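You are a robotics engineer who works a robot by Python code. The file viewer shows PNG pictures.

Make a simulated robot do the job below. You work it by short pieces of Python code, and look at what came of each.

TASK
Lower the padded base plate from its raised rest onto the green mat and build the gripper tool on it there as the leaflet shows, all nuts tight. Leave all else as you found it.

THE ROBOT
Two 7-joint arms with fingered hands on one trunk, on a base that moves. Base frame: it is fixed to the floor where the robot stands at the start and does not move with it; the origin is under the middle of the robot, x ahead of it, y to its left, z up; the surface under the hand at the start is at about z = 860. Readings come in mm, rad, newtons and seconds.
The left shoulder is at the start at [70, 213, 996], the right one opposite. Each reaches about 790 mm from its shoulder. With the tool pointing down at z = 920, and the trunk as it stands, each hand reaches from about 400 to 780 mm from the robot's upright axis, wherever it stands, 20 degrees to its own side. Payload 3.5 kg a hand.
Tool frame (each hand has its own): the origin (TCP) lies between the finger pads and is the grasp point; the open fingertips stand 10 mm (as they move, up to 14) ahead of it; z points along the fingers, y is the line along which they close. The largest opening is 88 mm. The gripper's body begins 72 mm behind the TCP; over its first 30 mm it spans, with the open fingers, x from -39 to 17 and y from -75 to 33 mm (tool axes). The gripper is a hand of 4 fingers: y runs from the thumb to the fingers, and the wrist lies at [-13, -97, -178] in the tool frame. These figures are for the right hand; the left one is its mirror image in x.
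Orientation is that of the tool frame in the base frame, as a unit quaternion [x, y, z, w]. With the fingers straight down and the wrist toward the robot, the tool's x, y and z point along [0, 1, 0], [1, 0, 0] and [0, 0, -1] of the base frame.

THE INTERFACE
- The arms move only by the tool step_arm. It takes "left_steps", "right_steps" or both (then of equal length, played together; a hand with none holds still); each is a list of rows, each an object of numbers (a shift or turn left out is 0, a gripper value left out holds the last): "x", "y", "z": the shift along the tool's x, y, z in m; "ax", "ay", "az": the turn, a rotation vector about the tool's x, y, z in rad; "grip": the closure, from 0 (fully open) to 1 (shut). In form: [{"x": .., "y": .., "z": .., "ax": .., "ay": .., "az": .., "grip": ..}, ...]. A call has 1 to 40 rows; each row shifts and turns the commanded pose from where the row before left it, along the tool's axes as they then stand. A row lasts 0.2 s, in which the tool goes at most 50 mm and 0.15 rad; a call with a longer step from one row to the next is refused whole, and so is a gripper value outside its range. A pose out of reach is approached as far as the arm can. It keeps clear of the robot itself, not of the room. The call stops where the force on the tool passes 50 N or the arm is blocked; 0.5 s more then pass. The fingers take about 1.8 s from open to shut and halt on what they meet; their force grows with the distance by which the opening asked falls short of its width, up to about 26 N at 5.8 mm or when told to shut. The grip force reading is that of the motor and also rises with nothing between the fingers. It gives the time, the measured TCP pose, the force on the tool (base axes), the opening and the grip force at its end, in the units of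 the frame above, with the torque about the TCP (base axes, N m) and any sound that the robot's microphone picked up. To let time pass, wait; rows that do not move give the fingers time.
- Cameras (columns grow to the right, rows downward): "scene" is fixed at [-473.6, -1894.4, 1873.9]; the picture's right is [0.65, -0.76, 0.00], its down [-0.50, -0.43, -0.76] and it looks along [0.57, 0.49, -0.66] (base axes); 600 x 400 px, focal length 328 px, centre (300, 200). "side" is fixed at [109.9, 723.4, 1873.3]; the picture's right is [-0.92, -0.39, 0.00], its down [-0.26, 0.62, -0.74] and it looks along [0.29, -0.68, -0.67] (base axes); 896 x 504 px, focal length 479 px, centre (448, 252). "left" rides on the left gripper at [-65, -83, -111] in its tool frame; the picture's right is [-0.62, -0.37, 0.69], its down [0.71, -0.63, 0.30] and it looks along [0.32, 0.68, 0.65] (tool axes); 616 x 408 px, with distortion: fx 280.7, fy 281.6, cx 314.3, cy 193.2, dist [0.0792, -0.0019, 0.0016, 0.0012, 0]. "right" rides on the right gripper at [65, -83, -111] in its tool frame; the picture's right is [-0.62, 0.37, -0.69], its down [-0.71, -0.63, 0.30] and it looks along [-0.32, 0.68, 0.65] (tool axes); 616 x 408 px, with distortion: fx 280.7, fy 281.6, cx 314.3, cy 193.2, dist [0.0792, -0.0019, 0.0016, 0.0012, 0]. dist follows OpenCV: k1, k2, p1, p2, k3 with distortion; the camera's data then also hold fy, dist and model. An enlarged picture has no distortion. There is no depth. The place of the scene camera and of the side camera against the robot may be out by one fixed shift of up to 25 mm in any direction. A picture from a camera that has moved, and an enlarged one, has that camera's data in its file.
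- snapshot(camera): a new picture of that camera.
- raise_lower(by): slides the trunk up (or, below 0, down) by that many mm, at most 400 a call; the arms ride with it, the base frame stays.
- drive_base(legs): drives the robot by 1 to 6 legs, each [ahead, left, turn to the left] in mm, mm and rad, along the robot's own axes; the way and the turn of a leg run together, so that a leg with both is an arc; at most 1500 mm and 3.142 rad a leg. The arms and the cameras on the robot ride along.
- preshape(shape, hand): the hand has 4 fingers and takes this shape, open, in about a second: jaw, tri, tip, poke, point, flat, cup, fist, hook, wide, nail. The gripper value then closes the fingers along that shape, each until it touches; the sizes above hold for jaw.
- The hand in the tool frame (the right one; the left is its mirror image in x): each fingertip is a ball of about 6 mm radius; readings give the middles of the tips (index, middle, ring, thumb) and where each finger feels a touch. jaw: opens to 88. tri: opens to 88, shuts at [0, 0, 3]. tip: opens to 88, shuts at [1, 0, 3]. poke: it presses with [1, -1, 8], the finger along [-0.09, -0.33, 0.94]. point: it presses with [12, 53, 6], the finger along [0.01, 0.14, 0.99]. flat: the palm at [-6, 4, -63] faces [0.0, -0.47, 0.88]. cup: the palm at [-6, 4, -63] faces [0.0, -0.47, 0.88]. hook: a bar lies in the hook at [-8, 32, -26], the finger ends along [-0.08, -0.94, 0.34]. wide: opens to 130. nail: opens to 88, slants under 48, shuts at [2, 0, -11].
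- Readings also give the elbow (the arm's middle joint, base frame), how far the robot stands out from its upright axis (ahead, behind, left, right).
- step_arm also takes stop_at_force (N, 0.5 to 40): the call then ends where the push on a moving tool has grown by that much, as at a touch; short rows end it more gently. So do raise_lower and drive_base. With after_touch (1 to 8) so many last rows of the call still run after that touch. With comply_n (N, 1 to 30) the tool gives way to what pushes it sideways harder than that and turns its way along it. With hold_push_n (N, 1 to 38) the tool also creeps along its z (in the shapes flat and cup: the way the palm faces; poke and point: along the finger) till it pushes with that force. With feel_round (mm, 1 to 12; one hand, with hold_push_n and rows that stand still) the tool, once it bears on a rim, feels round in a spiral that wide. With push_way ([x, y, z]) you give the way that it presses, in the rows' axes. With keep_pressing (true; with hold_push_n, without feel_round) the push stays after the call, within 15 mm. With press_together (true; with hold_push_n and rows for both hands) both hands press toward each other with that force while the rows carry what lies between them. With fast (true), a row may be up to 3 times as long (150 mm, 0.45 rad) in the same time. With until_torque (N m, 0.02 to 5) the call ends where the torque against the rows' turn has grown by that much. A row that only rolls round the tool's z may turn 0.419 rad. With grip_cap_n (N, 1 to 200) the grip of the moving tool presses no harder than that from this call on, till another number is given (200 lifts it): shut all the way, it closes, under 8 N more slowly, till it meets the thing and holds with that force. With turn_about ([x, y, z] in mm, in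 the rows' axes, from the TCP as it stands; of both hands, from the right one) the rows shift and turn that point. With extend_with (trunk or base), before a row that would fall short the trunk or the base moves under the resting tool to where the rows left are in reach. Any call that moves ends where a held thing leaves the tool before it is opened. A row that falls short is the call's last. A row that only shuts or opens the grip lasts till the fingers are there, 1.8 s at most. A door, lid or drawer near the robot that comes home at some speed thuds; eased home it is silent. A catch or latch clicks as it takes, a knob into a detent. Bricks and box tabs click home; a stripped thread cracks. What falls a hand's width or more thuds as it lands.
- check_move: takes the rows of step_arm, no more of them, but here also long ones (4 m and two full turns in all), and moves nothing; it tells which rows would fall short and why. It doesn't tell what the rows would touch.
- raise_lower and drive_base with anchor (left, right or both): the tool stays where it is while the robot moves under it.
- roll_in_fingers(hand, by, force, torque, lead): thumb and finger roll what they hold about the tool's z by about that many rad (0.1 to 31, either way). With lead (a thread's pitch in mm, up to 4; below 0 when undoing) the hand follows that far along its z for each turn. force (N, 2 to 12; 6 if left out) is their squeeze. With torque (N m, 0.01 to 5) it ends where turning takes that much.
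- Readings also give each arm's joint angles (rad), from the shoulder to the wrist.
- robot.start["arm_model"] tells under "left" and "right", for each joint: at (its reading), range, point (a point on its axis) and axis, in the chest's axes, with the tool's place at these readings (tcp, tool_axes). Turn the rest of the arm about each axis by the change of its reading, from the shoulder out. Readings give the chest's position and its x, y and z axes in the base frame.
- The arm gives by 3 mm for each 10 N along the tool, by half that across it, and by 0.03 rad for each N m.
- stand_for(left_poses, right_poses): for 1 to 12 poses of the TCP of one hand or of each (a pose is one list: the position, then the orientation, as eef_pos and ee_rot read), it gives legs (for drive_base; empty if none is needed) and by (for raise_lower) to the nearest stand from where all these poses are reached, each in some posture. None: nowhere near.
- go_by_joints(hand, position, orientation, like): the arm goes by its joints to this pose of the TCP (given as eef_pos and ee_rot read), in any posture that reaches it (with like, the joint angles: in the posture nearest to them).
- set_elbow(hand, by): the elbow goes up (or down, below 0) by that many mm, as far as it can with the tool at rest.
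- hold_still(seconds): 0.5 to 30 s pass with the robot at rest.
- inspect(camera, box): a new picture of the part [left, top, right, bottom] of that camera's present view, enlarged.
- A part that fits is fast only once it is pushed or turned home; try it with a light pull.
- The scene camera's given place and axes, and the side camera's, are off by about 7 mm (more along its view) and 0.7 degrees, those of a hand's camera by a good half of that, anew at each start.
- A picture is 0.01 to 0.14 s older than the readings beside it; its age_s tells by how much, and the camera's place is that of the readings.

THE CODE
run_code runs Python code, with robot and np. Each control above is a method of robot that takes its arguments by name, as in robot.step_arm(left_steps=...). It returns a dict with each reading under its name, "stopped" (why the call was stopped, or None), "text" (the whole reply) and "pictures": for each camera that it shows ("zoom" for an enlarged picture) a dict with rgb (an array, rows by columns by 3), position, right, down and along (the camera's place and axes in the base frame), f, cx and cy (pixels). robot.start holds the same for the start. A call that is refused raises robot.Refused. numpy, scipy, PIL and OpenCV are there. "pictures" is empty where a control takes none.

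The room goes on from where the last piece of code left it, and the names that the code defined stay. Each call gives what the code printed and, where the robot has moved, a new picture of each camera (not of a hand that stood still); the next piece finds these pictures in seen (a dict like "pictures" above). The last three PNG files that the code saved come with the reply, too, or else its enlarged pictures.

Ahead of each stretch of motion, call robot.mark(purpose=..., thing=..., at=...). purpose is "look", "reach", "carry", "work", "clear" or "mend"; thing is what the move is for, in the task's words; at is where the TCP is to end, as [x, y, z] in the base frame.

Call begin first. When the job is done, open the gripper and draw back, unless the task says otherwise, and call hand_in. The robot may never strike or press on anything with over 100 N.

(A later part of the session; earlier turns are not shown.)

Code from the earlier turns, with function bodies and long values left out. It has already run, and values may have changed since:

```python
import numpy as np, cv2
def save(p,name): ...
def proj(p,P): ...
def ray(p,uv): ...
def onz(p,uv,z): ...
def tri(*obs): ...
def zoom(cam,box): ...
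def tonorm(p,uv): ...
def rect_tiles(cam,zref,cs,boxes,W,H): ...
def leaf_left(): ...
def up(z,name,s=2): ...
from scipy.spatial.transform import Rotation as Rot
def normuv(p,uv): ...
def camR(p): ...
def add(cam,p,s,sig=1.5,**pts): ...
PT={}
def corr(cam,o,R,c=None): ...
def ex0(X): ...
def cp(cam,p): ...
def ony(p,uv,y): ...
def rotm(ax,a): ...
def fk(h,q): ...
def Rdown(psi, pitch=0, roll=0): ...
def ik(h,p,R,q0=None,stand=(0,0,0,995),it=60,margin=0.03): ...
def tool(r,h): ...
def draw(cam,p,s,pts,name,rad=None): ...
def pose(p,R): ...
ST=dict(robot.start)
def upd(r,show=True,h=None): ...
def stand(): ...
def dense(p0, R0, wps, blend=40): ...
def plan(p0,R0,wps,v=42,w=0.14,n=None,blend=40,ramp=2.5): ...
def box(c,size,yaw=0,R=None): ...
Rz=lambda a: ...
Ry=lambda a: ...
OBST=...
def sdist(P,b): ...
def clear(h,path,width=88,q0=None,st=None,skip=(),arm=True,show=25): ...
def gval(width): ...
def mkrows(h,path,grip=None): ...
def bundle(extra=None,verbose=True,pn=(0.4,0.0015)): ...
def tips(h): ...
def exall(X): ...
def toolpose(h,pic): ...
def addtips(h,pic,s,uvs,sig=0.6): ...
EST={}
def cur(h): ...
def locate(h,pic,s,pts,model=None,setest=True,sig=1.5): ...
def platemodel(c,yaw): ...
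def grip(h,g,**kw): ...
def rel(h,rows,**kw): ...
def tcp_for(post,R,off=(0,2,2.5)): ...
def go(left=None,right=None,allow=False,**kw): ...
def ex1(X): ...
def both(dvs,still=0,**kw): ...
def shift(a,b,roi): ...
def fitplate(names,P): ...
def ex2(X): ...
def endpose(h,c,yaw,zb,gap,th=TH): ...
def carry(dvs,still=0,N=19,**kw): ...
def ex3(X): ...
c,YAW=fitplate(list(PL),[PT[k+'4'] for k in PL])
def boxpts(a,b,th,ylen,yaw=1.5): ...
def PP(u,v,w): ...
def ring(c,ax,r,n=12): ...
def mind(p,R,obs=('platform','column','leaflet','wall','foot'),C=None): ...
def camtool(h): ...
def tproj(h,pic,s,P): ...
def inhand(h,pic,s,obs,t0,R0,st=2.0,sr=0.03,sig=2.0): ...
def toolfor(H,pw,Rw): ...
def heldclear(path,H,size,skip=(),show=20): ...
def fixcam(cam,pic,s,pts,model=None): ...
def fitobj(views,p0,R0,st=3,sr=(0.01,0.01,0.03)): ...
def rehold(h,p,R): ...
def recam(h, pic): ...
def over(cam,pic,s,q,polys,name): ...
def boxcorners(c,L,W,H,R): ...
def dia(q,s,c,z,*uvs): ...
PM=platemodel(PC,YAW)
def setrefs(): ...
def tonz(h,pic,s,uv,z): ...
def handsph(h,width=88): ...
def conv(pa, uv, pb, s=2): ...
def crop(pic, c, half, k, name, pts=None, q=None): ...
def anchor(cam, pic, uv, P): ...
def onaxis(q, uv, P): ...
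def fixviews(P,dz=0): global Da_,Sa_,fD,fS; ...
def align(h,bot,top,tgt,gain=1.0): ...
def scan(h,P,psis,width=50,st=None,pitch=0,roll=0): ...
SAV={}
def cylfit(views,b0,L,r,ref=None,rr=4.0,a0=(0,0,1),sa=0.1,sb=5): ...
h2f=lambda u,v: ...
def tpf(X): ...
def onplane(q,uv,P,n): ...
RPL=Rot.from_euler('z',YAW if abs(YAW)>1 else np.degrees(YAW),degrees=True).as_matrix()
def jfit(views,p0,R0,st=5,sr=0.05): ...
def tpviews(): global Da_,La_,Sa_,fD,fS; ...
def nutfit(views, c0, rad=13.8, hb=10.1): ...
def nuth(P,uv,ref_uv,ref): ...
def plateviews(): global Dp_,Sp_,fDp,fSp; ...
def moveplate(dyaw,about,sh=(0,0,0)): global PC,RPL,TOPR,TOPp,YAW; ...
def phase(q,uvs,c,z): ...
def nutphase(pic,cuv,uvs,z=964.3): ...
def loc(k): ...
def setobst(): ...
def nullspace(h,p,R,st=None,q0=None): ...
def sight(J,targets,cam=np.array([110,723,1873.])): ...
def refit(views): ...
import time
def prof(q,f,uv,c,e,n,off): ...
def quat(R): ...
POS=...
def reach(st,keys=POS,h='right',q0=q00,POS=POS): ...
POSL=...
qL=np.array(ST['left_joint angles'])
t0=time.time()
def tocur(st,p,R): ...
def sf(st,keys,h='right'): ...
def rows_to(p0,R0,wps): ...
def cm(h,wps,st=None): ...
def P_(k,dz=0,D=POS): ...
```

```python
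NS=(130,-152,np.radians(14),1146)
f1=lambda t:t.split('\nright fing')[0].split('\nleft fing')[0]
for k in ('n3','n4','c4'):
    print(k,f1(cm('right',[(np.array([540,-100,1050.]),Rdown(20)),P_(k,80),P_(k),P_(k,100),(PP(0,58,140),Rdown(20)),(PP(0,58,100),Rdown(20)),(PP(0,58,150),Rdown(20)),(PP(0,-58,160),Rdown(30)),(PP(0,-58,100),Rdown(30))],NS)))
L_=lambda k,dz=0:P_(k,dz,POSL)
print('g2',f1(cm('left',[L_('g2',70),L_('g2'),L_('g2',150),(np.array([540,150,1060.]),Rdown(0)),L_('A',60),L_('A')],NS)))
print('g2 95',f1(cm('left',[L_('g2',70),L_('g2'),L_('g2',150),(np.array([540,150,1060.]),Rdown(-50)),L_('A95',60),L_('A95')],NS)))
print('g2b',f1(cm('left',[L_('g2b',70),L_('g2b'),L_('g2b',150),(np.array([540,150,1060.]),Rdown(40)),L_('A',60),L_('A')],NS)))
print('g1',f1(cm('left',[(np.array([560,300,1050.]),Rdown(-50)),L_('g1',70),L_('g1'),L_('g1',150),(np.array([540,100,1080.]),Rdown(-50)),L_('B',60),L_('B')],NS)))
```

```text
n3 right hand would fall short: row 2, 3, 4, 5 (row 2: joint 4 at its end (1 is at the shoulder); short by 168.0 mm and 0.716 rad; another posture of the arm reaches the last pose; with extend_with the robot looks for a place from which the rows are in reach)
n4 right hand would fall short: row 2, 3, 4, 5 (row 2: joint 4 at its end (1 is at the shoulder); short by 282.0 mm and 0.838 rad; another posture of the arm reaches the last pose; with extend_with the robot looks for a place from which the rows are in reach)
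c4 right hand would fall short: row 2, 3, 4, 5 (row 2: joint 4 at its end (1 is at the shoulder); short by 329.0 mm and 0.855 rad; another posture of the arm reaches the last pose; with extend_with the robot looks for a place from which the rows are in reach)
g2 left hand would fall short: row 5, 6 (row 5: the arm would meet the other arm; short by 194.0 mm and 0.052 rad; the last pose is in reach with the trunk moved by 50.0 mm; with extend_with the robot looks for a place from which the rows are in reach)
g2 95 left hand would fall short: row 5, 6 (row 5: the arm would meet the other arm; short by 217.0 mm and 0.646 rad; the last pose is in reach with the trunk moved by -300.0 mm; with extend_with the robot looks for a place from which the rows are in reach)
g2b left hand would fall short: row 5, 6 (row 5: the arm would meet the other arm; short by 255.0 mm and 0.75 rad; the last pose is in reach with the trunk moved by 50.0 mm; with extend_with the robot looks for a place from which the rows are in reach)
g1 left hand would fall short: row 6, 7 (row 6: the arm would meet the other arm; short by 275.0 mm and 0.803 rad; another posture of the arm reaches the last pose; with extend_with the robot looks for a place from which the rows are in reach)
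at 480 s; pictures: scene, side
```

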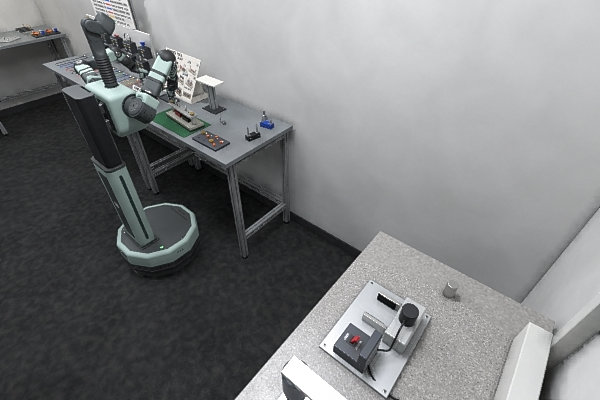

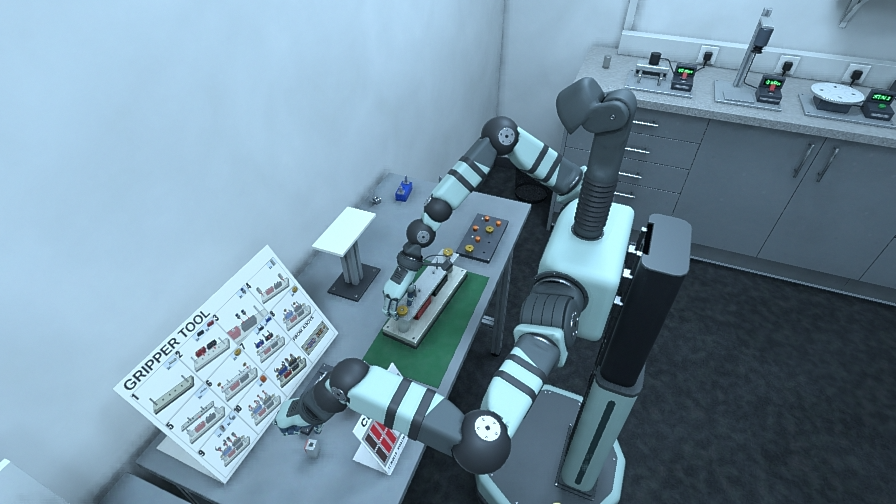

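```python
for NS in [(118,-152,np.radians(14),1146),(118,-152,np.radians(14),1190),(125,-152,np.radians(14),1146)]:
  print(NS)
  for k,p in (('n3',PT['n3']),('n4',PT['n4']),('c1',PT['c1']),('c4',PT['c4'])):
    for ps in (80,100,120):
        p=np.array([p[0],p[1],885.]); R=Rdown(ps)
        t=f1(cm('right',[(np.array([540,-100,1050.]),Rdown(30)),(np.array([560,-260,1010.]),R),(p+[0,0,50],R),(p,R),(p+[0,0,50],R),(np.array([560,-260,1040.]),R),(PP(0,-58,160),Rdown(30)),(PP(0,-58,100),Rdown(30))],NS))
        print('  ',k,ps,t[:130])
```

```text
(118, -152, np.float64(0.24434609527920614), 1146)
   n3 80 every row is in reach
   n3 100 every row is in reach
   n3 120 every row is in reach
   n4 80 every row is in reach
   n4 100 every row is in reach
   n4 120 every row is in reach
   c1 80 every row is in reach
   c1 100 every row is in reach
   c1 120 every row is in reach
   c4 80 every row is in reach
   c4 100 every row is in reach
   c4 120 every row is in reach
(118, -152, np.float64(0.24434609527920614), 1190)
   n3 80 every row is in reach
   n3 100 every row is in reach
   n3 120 every row is in reach
   n4 80 every row is in reach
   n4 100 every row is in reach
   n4 120 every row is in reach
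   c1 80 every row is in reach
   c1 100 every row is in reach
   c1 120 every row is in reach
   c4 80 every row is in reach
   c4 100 every row is in reach
   c4 120 every row is in reach
(125, -152, np.float64(0.24434609527920614), 1146)
   n3 80 every row is in reach
   n3 100 every row is in reach
   n3 120 every row is in reach
   n4 80 every row is in reach
   n4 100 every row is in reach
   n4 120 every row is in reach
   c1 80 every row is in reach
   c1 100 every row is in reach
   c1 120 every row is in reach
   c4 80 every row is in reach
   c4 100 every row is in reach
   c4 120 every row is in reach
at 480 s; pictures: scene, side
```

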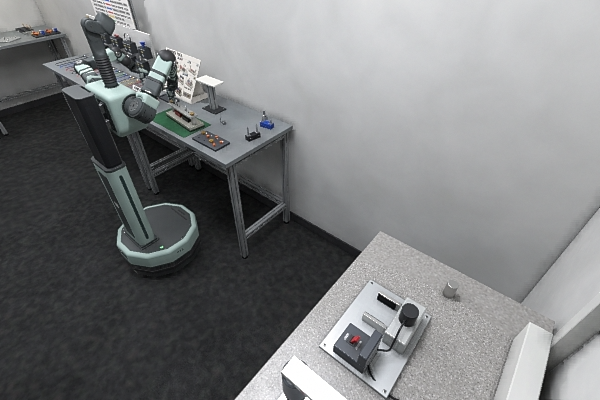

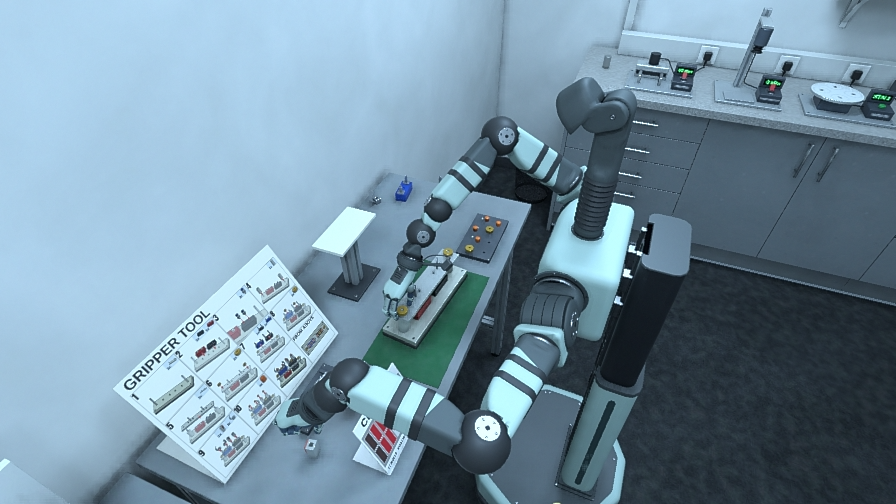

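```python
NS=(124,-152,np.radians(14),1146)
OBST['nutL']=box(PP(0,121.6,67),(28,28,14),YAW)
OBST['blueG']=box([821.6,-527,876.5],(37.5,83,30),10.1); OBST['blackG']=box([667.5,-564,876.5],(37.5,83,30),81)
for k in('blt1','blt2','kt1','kt2'): OBST[k]=box([PT[k][0],PT[k][1],(PT[k][2]+891)/2],(8,8,PT[k][2]-891))
OBST['h2']=box([892,-440,889],(22,38,55),-24)
Rb=Rdown(10.1); pb=np.array([821.7,-527,885.])-Rb@np.array([-7,0,0])
hp,hR=tocur(NS,pb+[0,0,85],Rb); print(hp)
p,R=cur('right')
W=[(p+[0,0,75],R,45),(np.array([600,-330,1040.]),Rdown(35),150),(hp,hR)]
path=plan(p,R,W); print(len(path)); clear('right',path,45); print(f1(cm('right',W)))
```

```text
[ 690.17414045 -651.83618878  968.3       ]
21
right ikerr 0.0 {'pL': (19, 'tip', 0), 'top': (19, 'tip', 0), 'studL': (18, 'thumb', 0), 'nutL': (9, 'tip', 0)}
every row is in reach
at 480 s; pictures: scene, side
```

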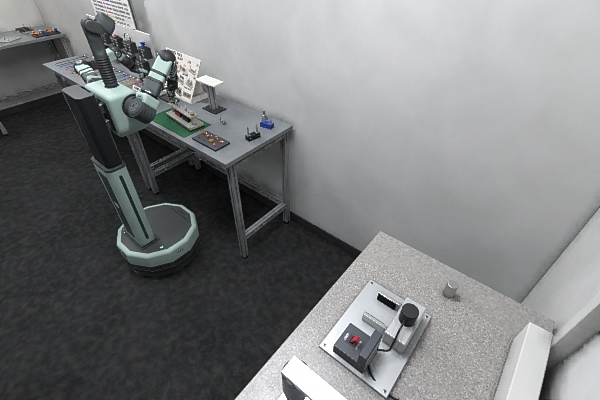

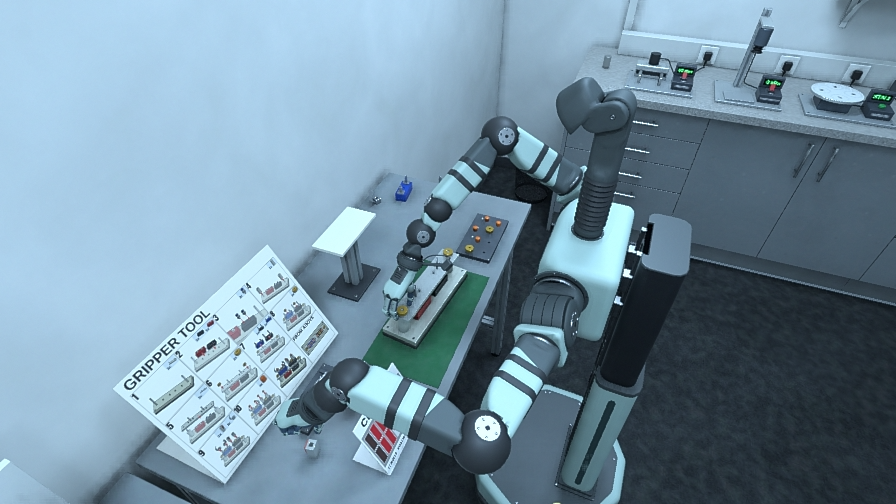

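```python
import types
def names(co):
    s=set(co.co_names)
    for c_ in co.co_consts:
        if isinstance(c_,types.CodeType): s|=names(c_)
    return s
mine={'rows_to','P_','L_','cm','sf','reach','quat','T','Z','Sb','Db','L1','W','NS','e','n','q','d','c','f1','prof','Hh','rng','Rb','pb','hp','hR','POS','Sh','Dh','a1','a2','t','o','st','k','p','R','uv','t0','z','r','th','cz','bx','by','qS','qD'}
for nme,fn in list(globals().items()):
    if isinstance(fn,types.FunctionType) and fn.__code__.co_filename.startswith('code'):
        x=names(fn.__code__)&mine
        if x: print(nme,x)
```

```text
camR {'T'}
cp {'T'}
ik {'T'}
sf {'POS', 'quat'}
rows_to {'T'}
clear {'T'}
mkrows {'rows_to'}
toolpose {'T'}
locate {'T'}
both {'T'}
fitplate {'T'}
carry {'T'}
mind {'T'}
inhand {'T'}
toolfor {'T'}
heldclear {'T'}
fitobj {'T'}
rehold {'T'}
recam {'T'}
conv {'T'}
anchor {'T'}
scan {'T'}
cylfit {'T'}
tpf {'T'}
jfit {'T'}
loc {'T'}
nullspace {'T'}
cm {'rows_to'}
L_ {'P_'}
at 480 s; pictures: none, as the robot has not moved
```

```python
hp,hR=tocur(NS,pb+[0,0,90],Rb)
p,R=cur('right')
W=[(p+[0,0,75],R,45),(np.array([600,-330,1040.]),Rdown(35),150),(hp,hR)]
robot.mark(purpose='reach',thing='blue gripper block',at=pb.round(1).tolist())
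r=go(right=W,gr=lambda u:None if u<1 else gval(60))
x0,y0,th0=ST['robot x, y, heading']; dth=NS[2]-th0
dl=Rot.from_euler('z',-(th0+dth/2)).apply([NS[0]-x0,NS[1]-y0,0])
r=upd(robot.drive_base(legs=[[float(dl[0]),float(dl[1]),float(dth)]])); EST.clear()
print(ST['robot x, y, heading'],ST['chest position'],ST['right_joint angles'],ST['right_elbow'])
```

```text
t=485.4 stopped=None
  right p=[ 692.6 -650.3  969.5] psi=-3.4 zdir=[-0.003 -0.003 -1.   ] F=[0.4, 0.1, 0.8] M=[0.0, 0.01, 0.01] w=58.8 gf=0.0
  > right joints allow a turn about the tool's z of: [1.745, -0.698]
t=487.0 stopped=None
  left p=[455.1 466.5 973.5] psi=28.5 zdir=[-0.002  0.001 -1.   ] F=[-0.3, 0.5, 0.5] M=[-0.05, 0.02, -0.02] w=41.7 gf=0.0
  right p=[ 819.8 -519.7  970. ] psi=10.1 zdir=[-0.003 -0.    -1.   ] F=[-0.5, 0.6, 0.4] M=[-0.04, -0.01, -0.01] w=58.8 gf=0.0
[123.2, -154.7, 0.24] [127.6, -153.4, 1145.1] [2.33, 0.81, 0.07, 1.154, 0.197, -0.461, -0.845] [456.0, -514.1, 1260.8]
at 487 s; pictures: scene, right, left, side
```

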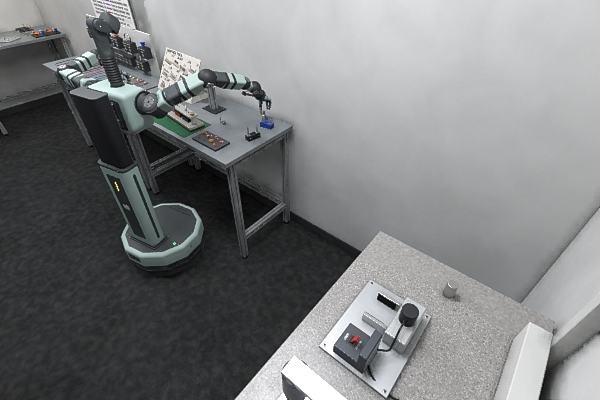

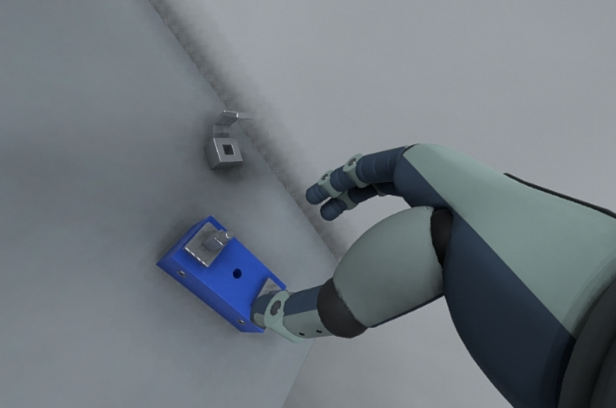

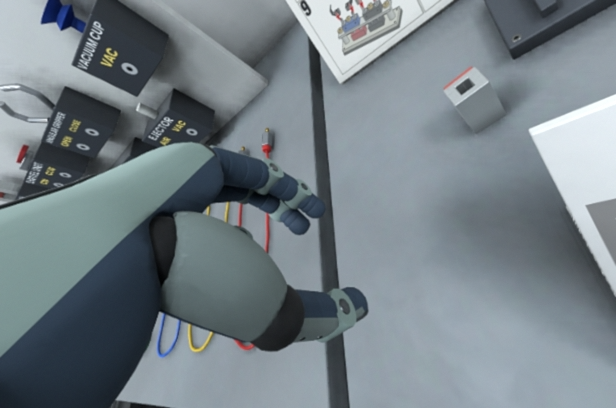

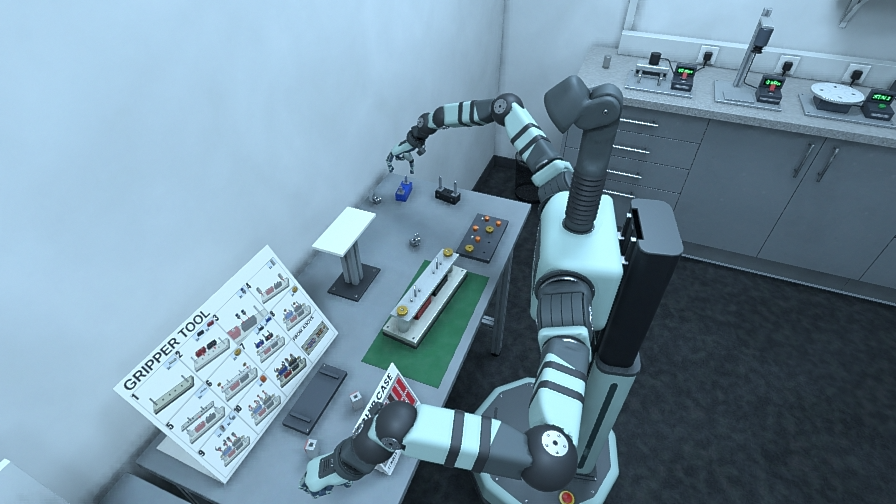

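```python
keys=['TNL','TFL','TNR','TFR','TtsL','TtsR','TdA','TdB','TdC','TdD','p_FL','p_BL','p_FR','postL','postR']
Pm=PP(0,0,60); uv=proj(cp('side',seen['side']),Pm); Sp_=zoom('side',[uv[0]-90,uv[1]-45,uv[0]+90,uv[1]+56]); q=cp('side',Sp_)
fSp=crop(Sp_,proj(q,PP(0,0,40)),(230,240),2.6,'s.png',pts=[PM[k] for k in keys],q=q)
uv=proj(cp('scene',seen['scene']),Pm); Dp_=zoom('scene',[uv[0]-50,uv[1]-33,uv[0]+50,uv[1]+33]); q=cp('scene',Dp_)
fDp=crop(Dp_,proj(q,PP(0,0,40)),(150,112),4,'d.png',pts=[PM[k] for k in keys],q=q)
Rz_=zoom('right',[100,100,330,340]); up(Rz_,'r.png',2); print(Rz_['rgb'].shape)
```

```text
(411, 616, 3)
at 487 s; pictures: s.png, d.png, r.png
```

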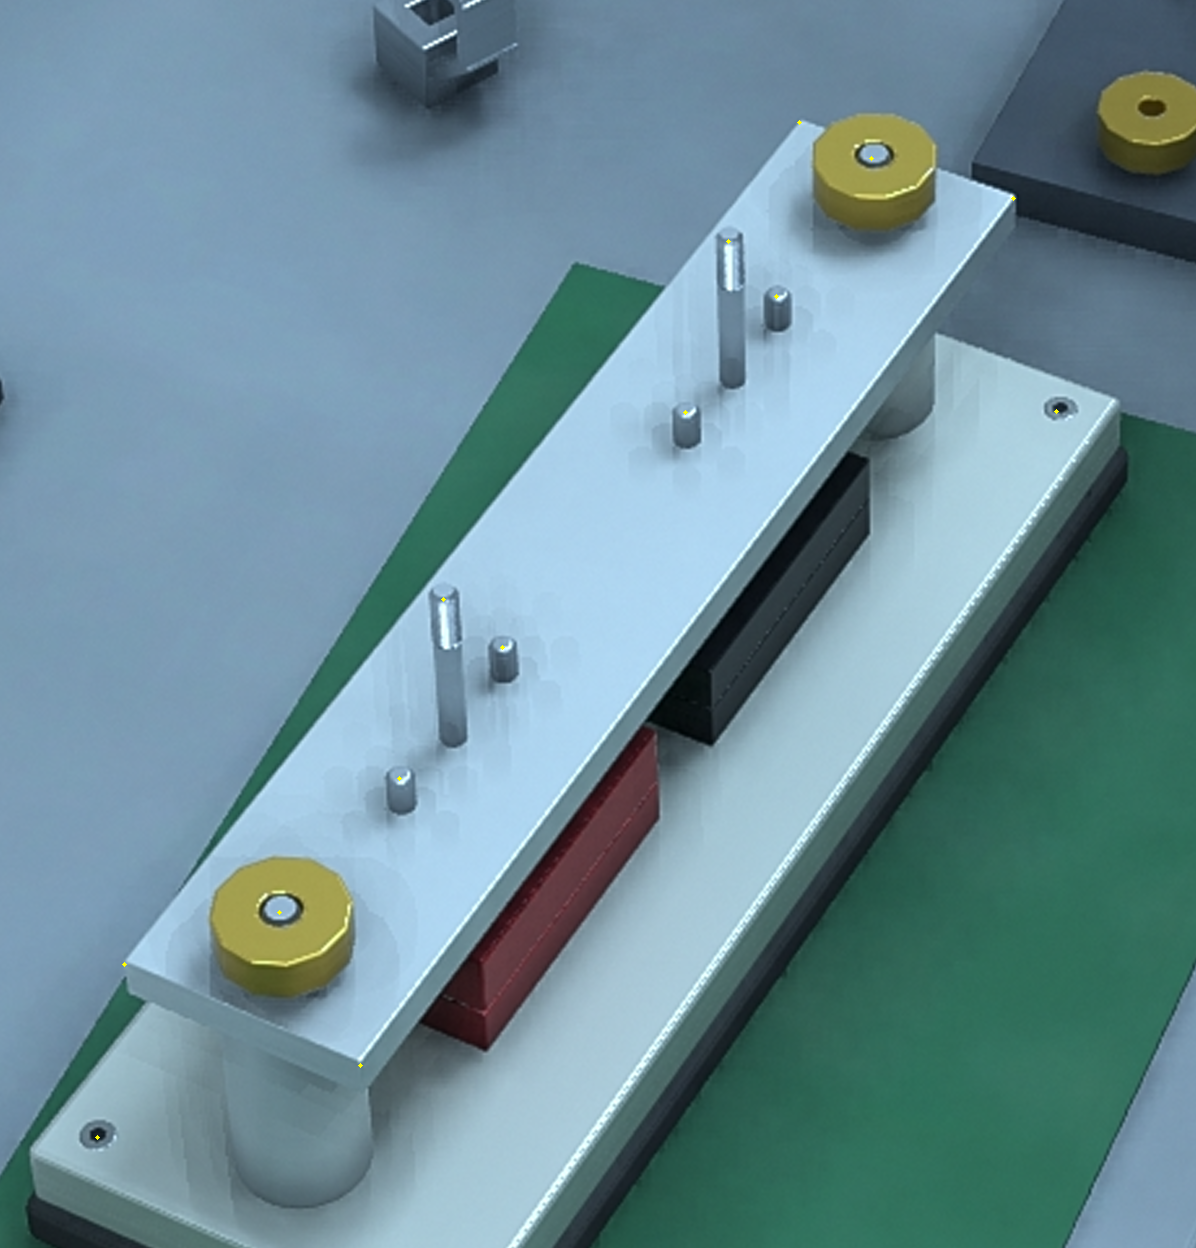

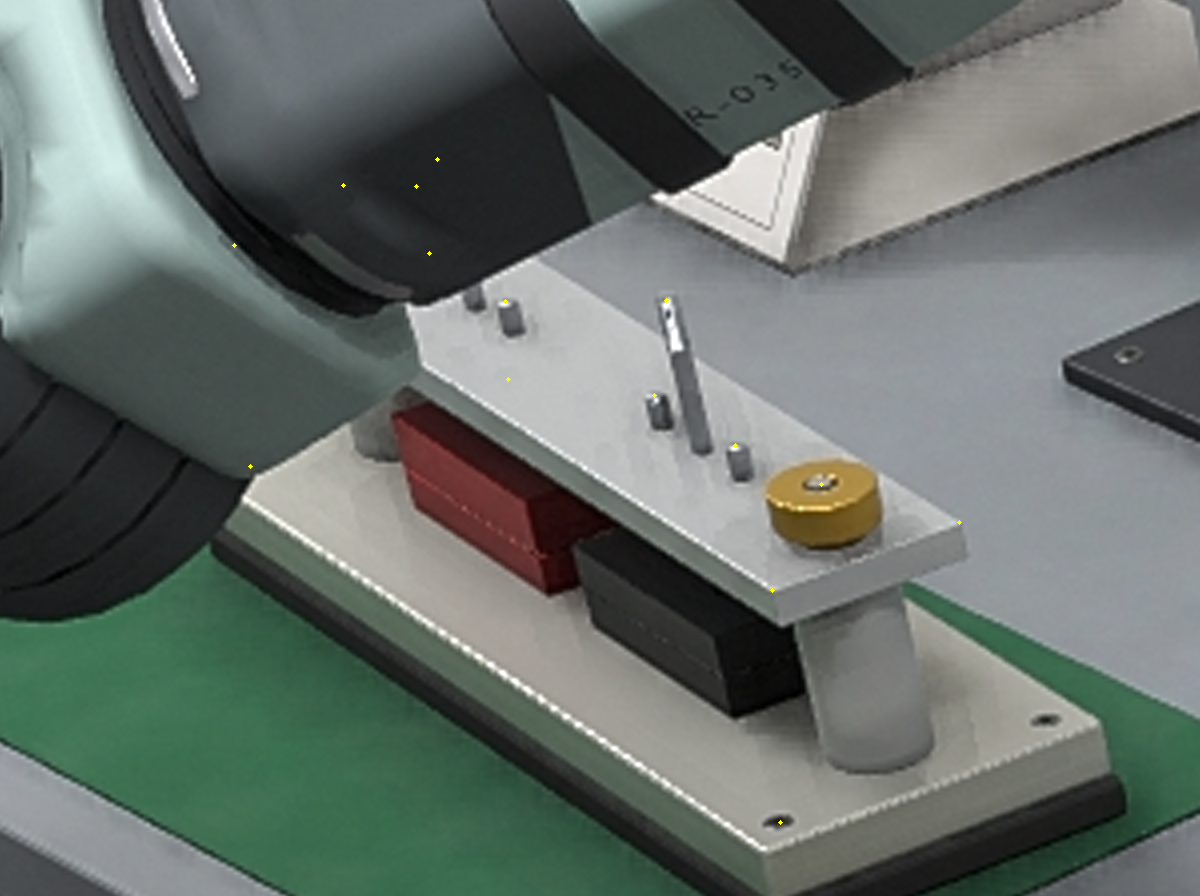

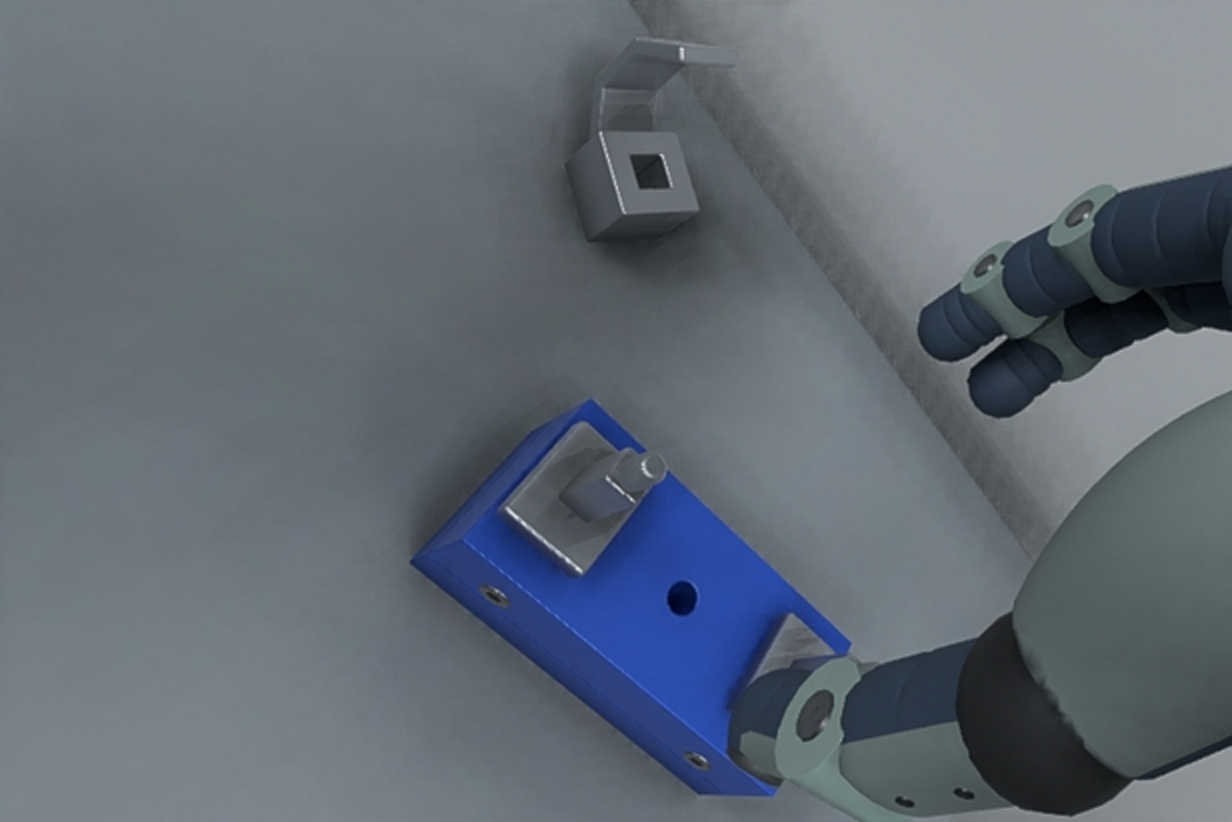

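```python
q=locate('right',Rz_,2,{'blh':(682,598),'blt1':(653,466),'h2':(650,171)})
T=[onz(q,np.array(uv)/2,891.1) for uv in [(591,399),(462,541),(851,645)]]; print(np.round(T,1),np.linalg.norm(T[0]-T[1]),np.linalg.norm(T[0]-T[2]),(T[1]+T[2])/2)
d=T[0]-T[2]; print(np.degrees(np.arctan2(d[1],d[0])))
B=[onz(q,np.array(uv)/2,861.7) for uv in [(411,561),(698,793)]]; print(np.round(B,1)); d=B[0]-B[1]; print(np.degrees(np.arctan2(d[1],d[0])))
print([np.linalg.norm(onz(q,np.array(uv)/2,891.1)-PT['blh']).round(1) for uv in [(682,580),(682,616),(667,598),(697,598)]])
Hc=[onz(q,np.array(uv)/2,881) for uv in [(600,131),(676,132),(699,210),(624,214)]]; print(np.round(Hc,1),[round(np.linalg.norm(Hc[i]-Hc[(i+1)%4]),1) for i in range(4)],np.mean(Hc,0)); d=Hc[0]+Hc[1]-Hc[2]-Hc[3]; print(np.degrees(np.arctan2(d[1],d[0])))
SAV['h2c']=Rz_; SAV['h2c_q']=q
```

```text
right shift [0.7 0.6 0.1] [-0.02 -0.03 -0.05] res 0.8 tool [ 820.2 -518.5  970.6] reading [819.8, -519.7, 970.0]
[[ 833.2 -482.7  891.1]
 [ 796.  -489.2  891.1]
 [ 847.1 -564.9  891.1]] 37.745768072944 83.38090644891784 [ 821.56728727 -527.01976153  891.1       ]
99.6485166581988
[[ 796.6 -489.1  861.7]
 [ 810.6 -570.8  861.7]]
99.66932980056318
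[np.float64(3.8), np.float64(3.5), np.float64(3.5), np.float64(3.5)]
[[ 883.7 -433.3  881. ]
 [ 903.3 -441.8  881. ]
 [ 894.5 -461.5  881. ]
 [ 874.9 -453.   881. ]] [np.float64(21.4), np.float64(21.6), np.float64(21.3), np.float64(21.5)] [ 889.10242735 -447.40152107  881.        ]
65.98993011202735
at 487 s; pictures: none, as the robot has not moved
```

```python
Rb=Rdown(9.7); BC=np.array([821.6,-527.0,891.1]); pb=BC+[0,0,-6.5]-Rb@np.array([-7,-0.3,0])
robot.mark(purpose='reach',thing='blue gripper block',at=pb.round(1).tolist())
r=go(right=[(pb+[0,0,45],Rb,20),(pb,Rb)],gr=lambda u:gval(52),v=18,stop_at_force=5)
Z=zoom('right',[160,140,400,340]); up(Z,'r.png',2)
fixviews(BC,10)
```

```text
t=491.0 stopped=None
  right p=[ 821.6 -521.5  882.1] psi=9.7 zdir=[-0.004  0.001 -1.   ] F=[0.7, -0.1, 0.3] M=[0.0, -0.05, 0.03] w=51.4 gf=0.1
  > right joints allow a turn about the tool's z of: [1.396, -0.524]
at 491 s; pictures: scene, right, side, r.png, s.png, d.png
```

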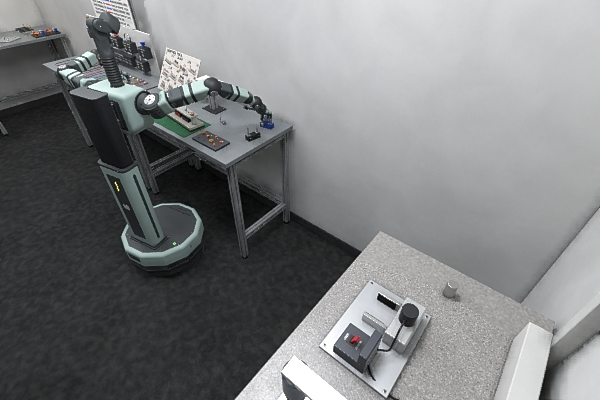

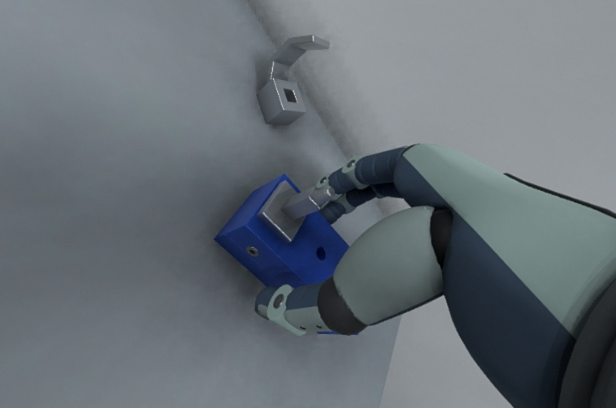

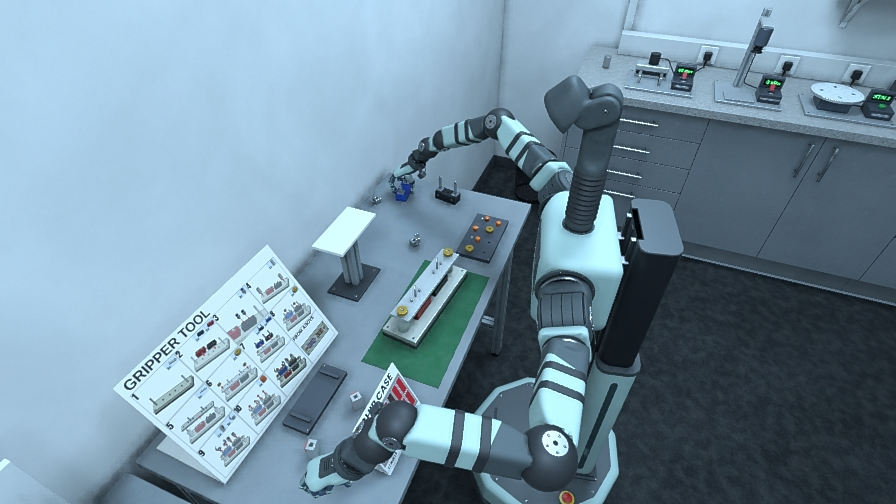

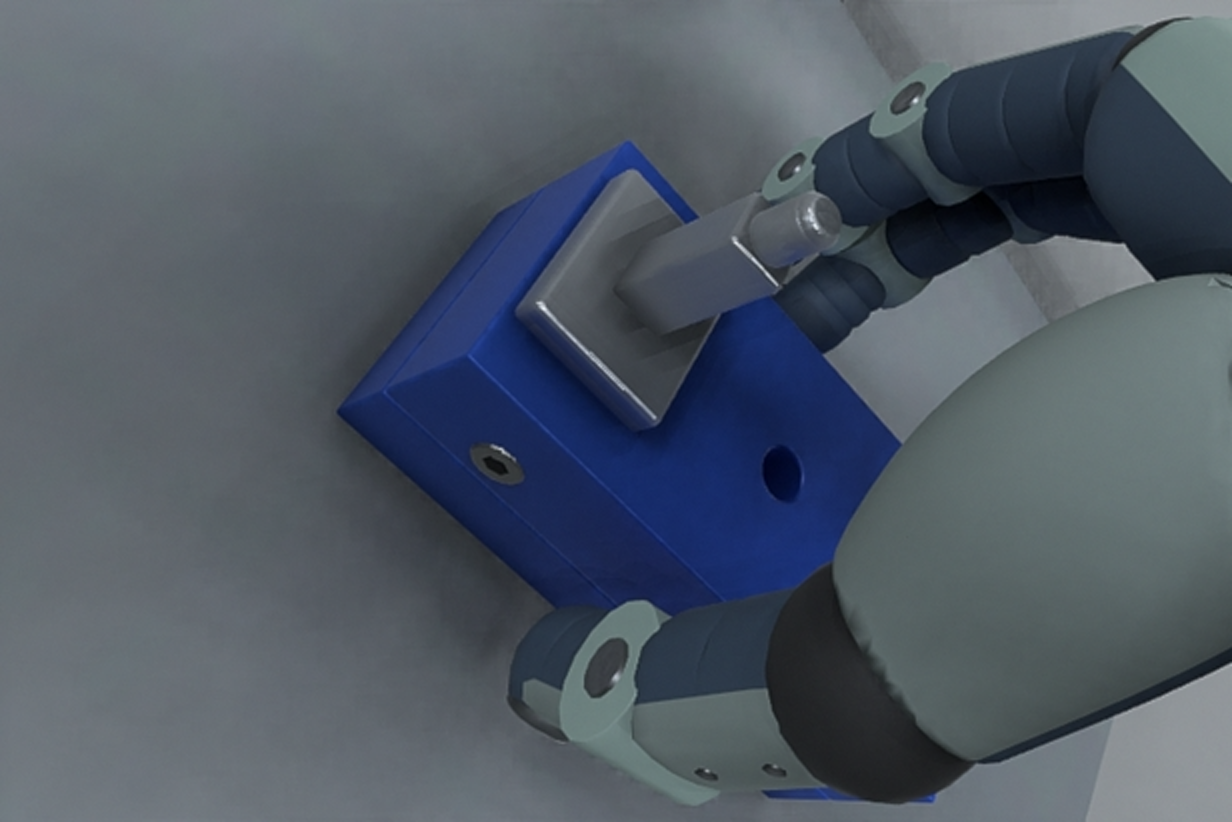

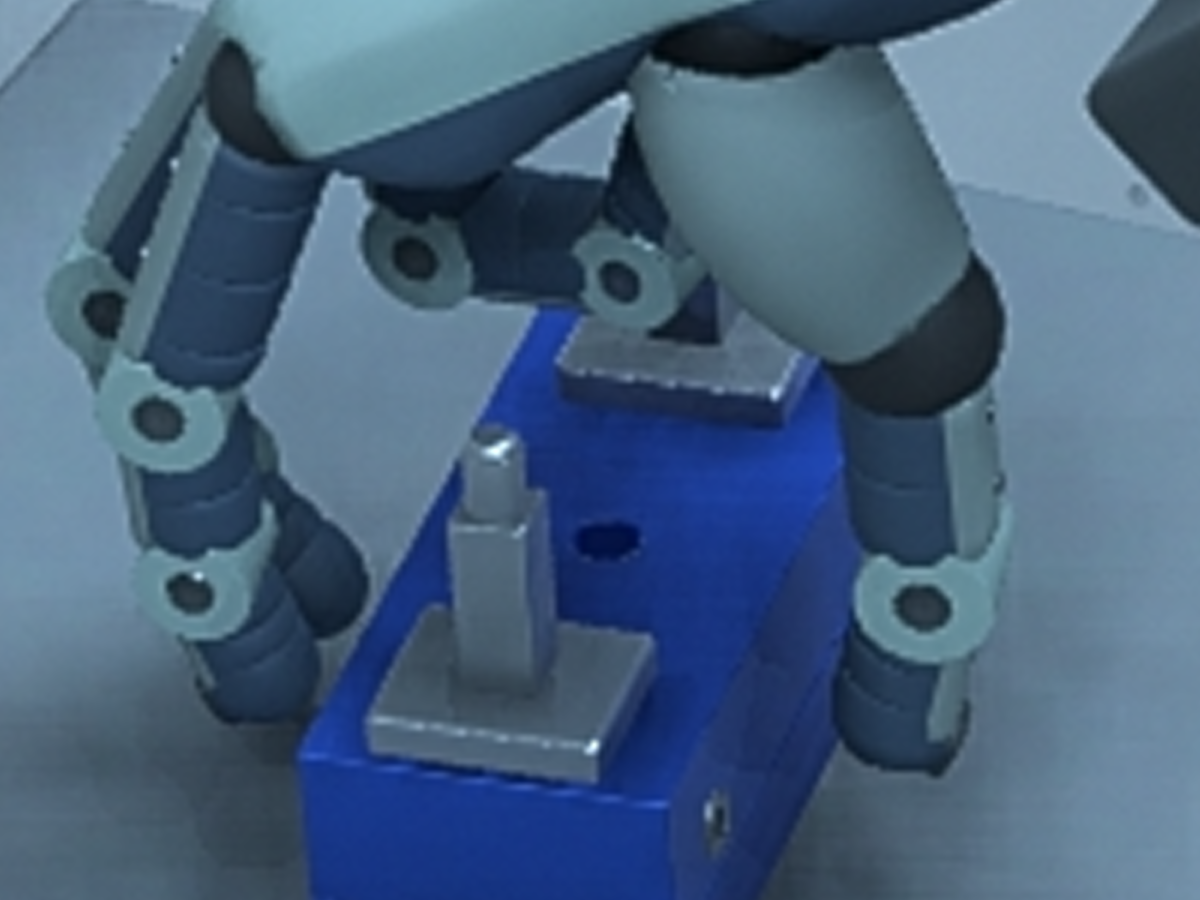

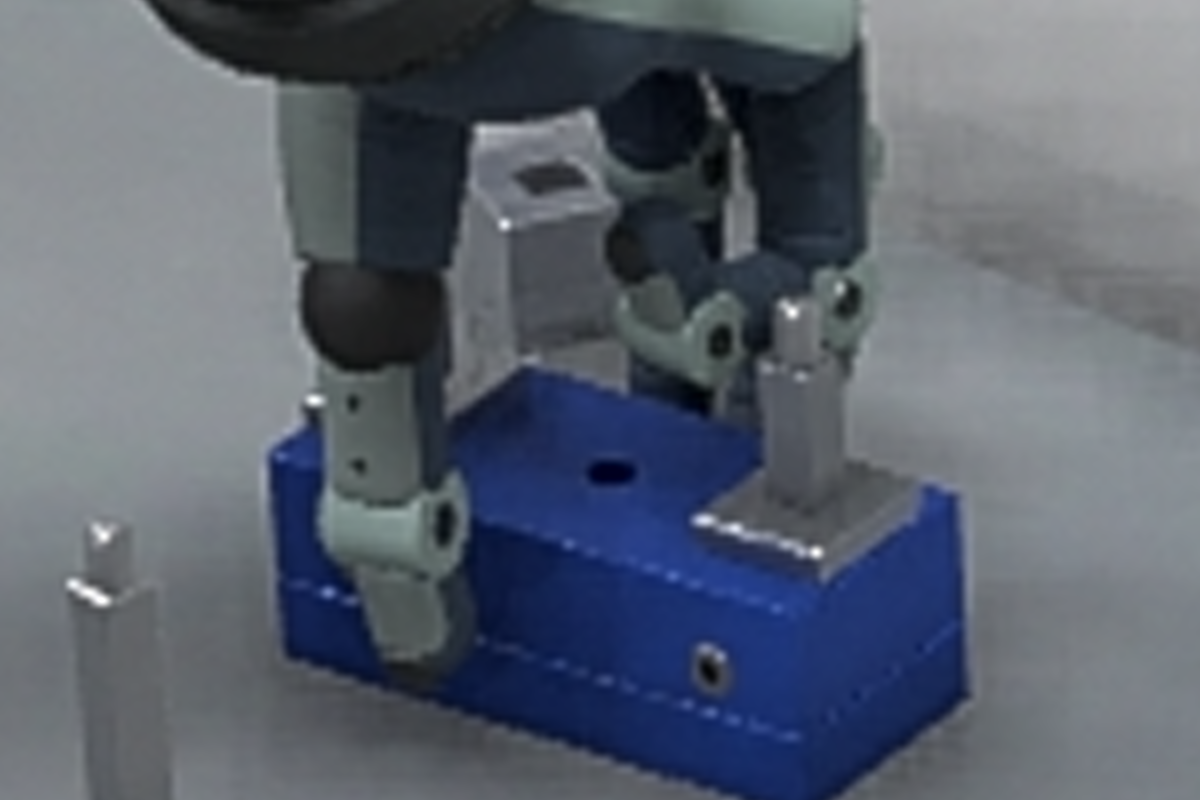

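```python
GB={'hole':(0,0,0),'tNL':(-18.85,41.7,0),'tFL':(18.85,41.7,0),'tNR':(-18.85,-41.7,0),'tFR':(18.85,-41.7,0),'bNL':(-18.85,41.7,-29.4),'bFL':(18.85,41.7,-29.4),'bNR':(-18.85,-41.7,-29.4),'bFR':(18.85,-41.7,-29.4),'tipL':(0,31.1,32.6),'tipR':(0,-31.1,32.6)}
GB={k:np.array(v,float) for k,v in GB.items()}
RzB=Rot.from_euler('z',9.7,degrees=True).as_matrix(); MB={k:BC+RzB@v for k,v in GB.items()}
q=locate('right',Z,2,{'hole':(783,474),'tNL':(470,356),'tFL':(629,140),'bNL':(337,412),'tipL':(820,216)},model=MB)
GB['scrL']=RzB.T@(onplane(q,np.array((497,464))/2,MB['tNL'],RzB[:,0]*1.0)-BC); print(GB['scrL'])
print(rehold('right',BC,RzB))
r=grip('right',gval(28),grip_cap_n=18)
Z=zoom('right',[160,140,400,340]); up(Z,'r.png',2)
```

```text
right shift [-0.5  0.3  1.2] [ 0.06 -0.01 -0.02] res 1.1 tool [ 820.5 -519.2  884.7] reading [821.6, -521.5, 882.1]
[-18.85        27.62889087 -12.4238442 ]
(array([-7.8728835 , -0.2452769 , -6.43096504]), array([[ 1.19686697e-03,  9.99996849e-01,  2.20650482e-03],
       [ 9.99999125e-01, -1.19562150e-03, -5.65688520e-04],
       [-5.63048593e-04,  2.20717994e-03, -9.99997406e-01]]))
t=492.3 stopped=None
  right p=[ 821.1 -521.7  882.3] psi=9.7 zdir=[-0.004 -0.002 -1.   ] F=[-0.8, 0.0, -0.4] M=[0.0, 0.02, 0.0] w=32.0 gf=18.3
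  > left_mean force: [0.14, 0.15, -0.1]
  > right_mean force: [0.52, -0.04, 0.17]
  > right_touch: [[7.9, 19.1, 3.4], [-8.0, 19.6, 2.4], -, [0.3, -18.8, 1.7]]
  > right joints allow a turn about the tool's z of: [1.396, -0.524]
  tips [[8.2, 22.5, 2.3], [-7.9, 22.8, 2.9], [-20.4, -5.9, -50.0], [0.1, -22.4, 1.8]]
at 492 s; pictures: scene, right, side, r.png
```

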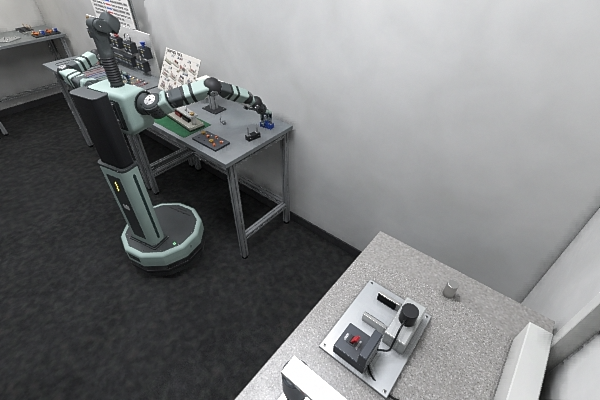

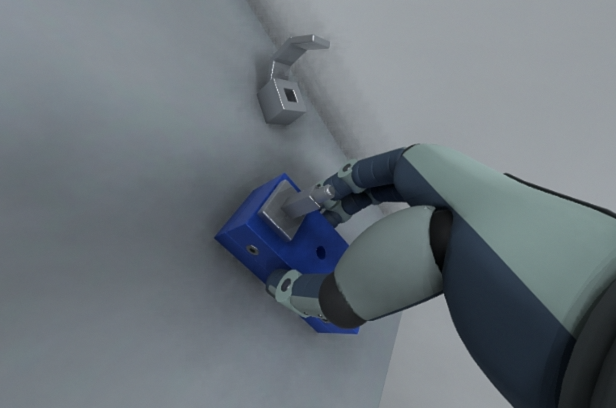

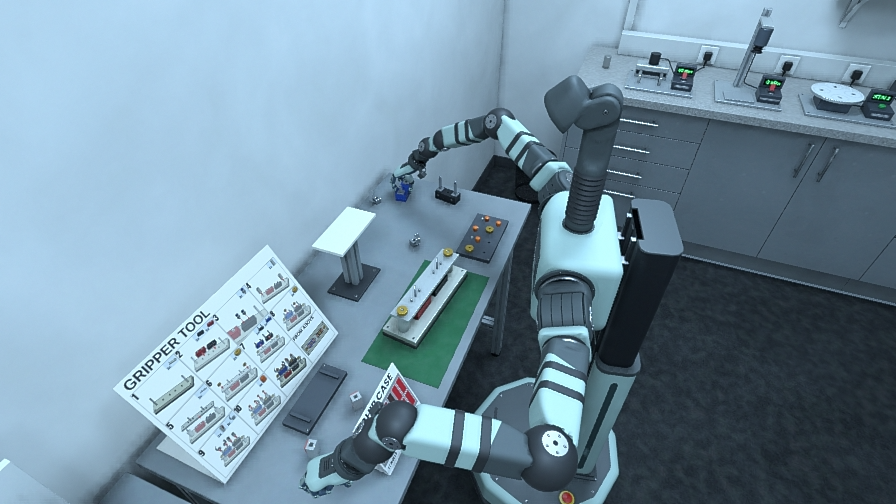

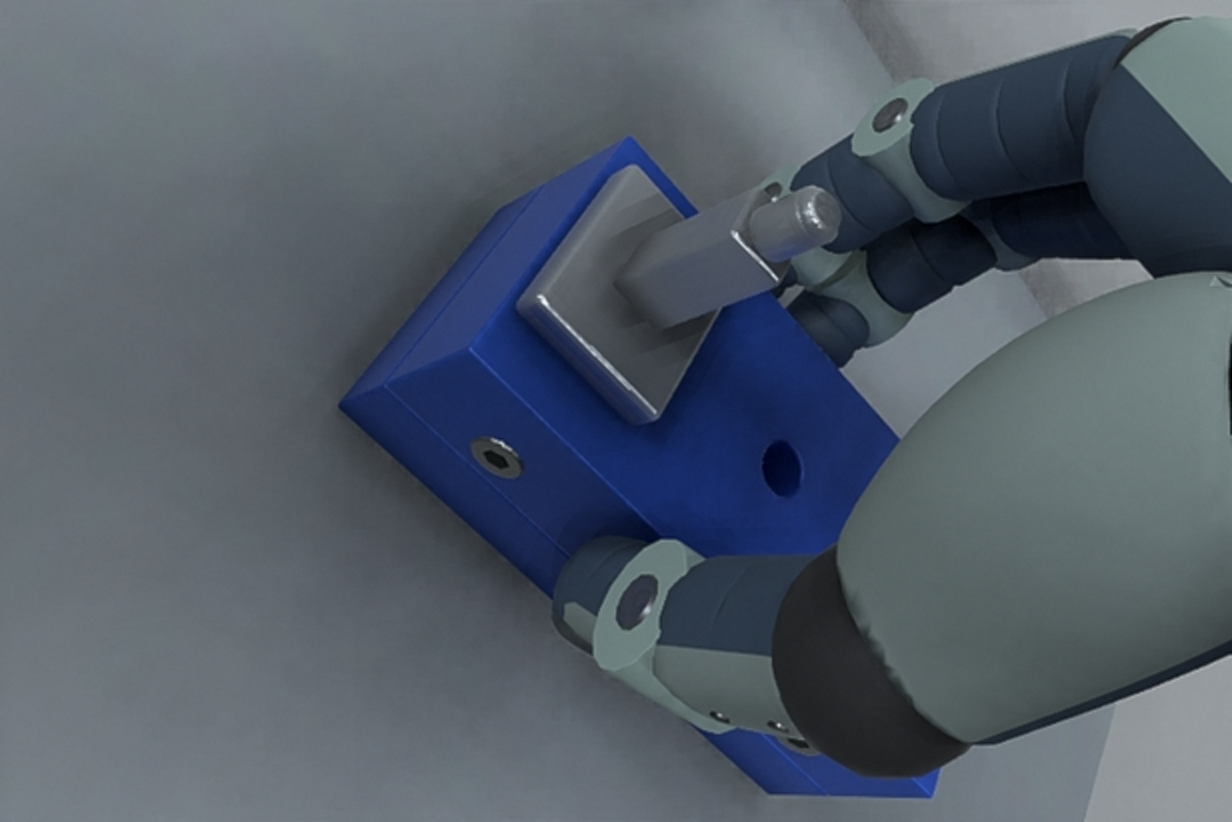

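```python
H0=rehold('right',BC,RzB)
H=inhand('right',Z,2,[(GB['hole'],(782,468)),(GB['tNL'],(471,348)),(GB['tFL'],(630,135)),(GB['bNL'],(338,405)),(GB['tipL'],(820,209)),(GB['scrL'],(497,457)),(GB['bNR'],(768,792)),(GB['tNR'],(932,797))],*H0)
tgtB=PP(0,58,60.05+29.4)
robot.mark(purpose='carry',thing='blue gripper block',at=toolfor(H,tgtB,RPL)[0].round(1).tolist())
p,R=cur('right')
r=go(right=[(p+[-3,3,35],R)],v=14)
Z=zoom('right',[160,140,400,340]); up(Z,'r.png',2)
```

```text
inhand t [-7.5  0.4 -6.3] rot [ 0.1 -0.   0.2] res px [-0. -1. -2. -0.  0.  0.  0.  0.  1.  0.  0. -0.  1.  1. -1. -1.]
t=493.8 stopped=None
  right p=[ 816.7 -518.8  918. ] psi=9.7 zdir=[-0.004  0.001 -1.   ] F=[-0.3, 0.5, -1.7] M=[0.03, -0.01, 0.02] w=31.7 gf=15.4
  > right_touch: [[7.2, 18.7, 3.1], [-6.8, 19.0, 2.9], -, [0.5, -19.1, 2.4]]
  > right joints allow a turn about the tool's z of: [1.571, -0.698]
at 494 s; pictures: scene, right, side, r.png
```

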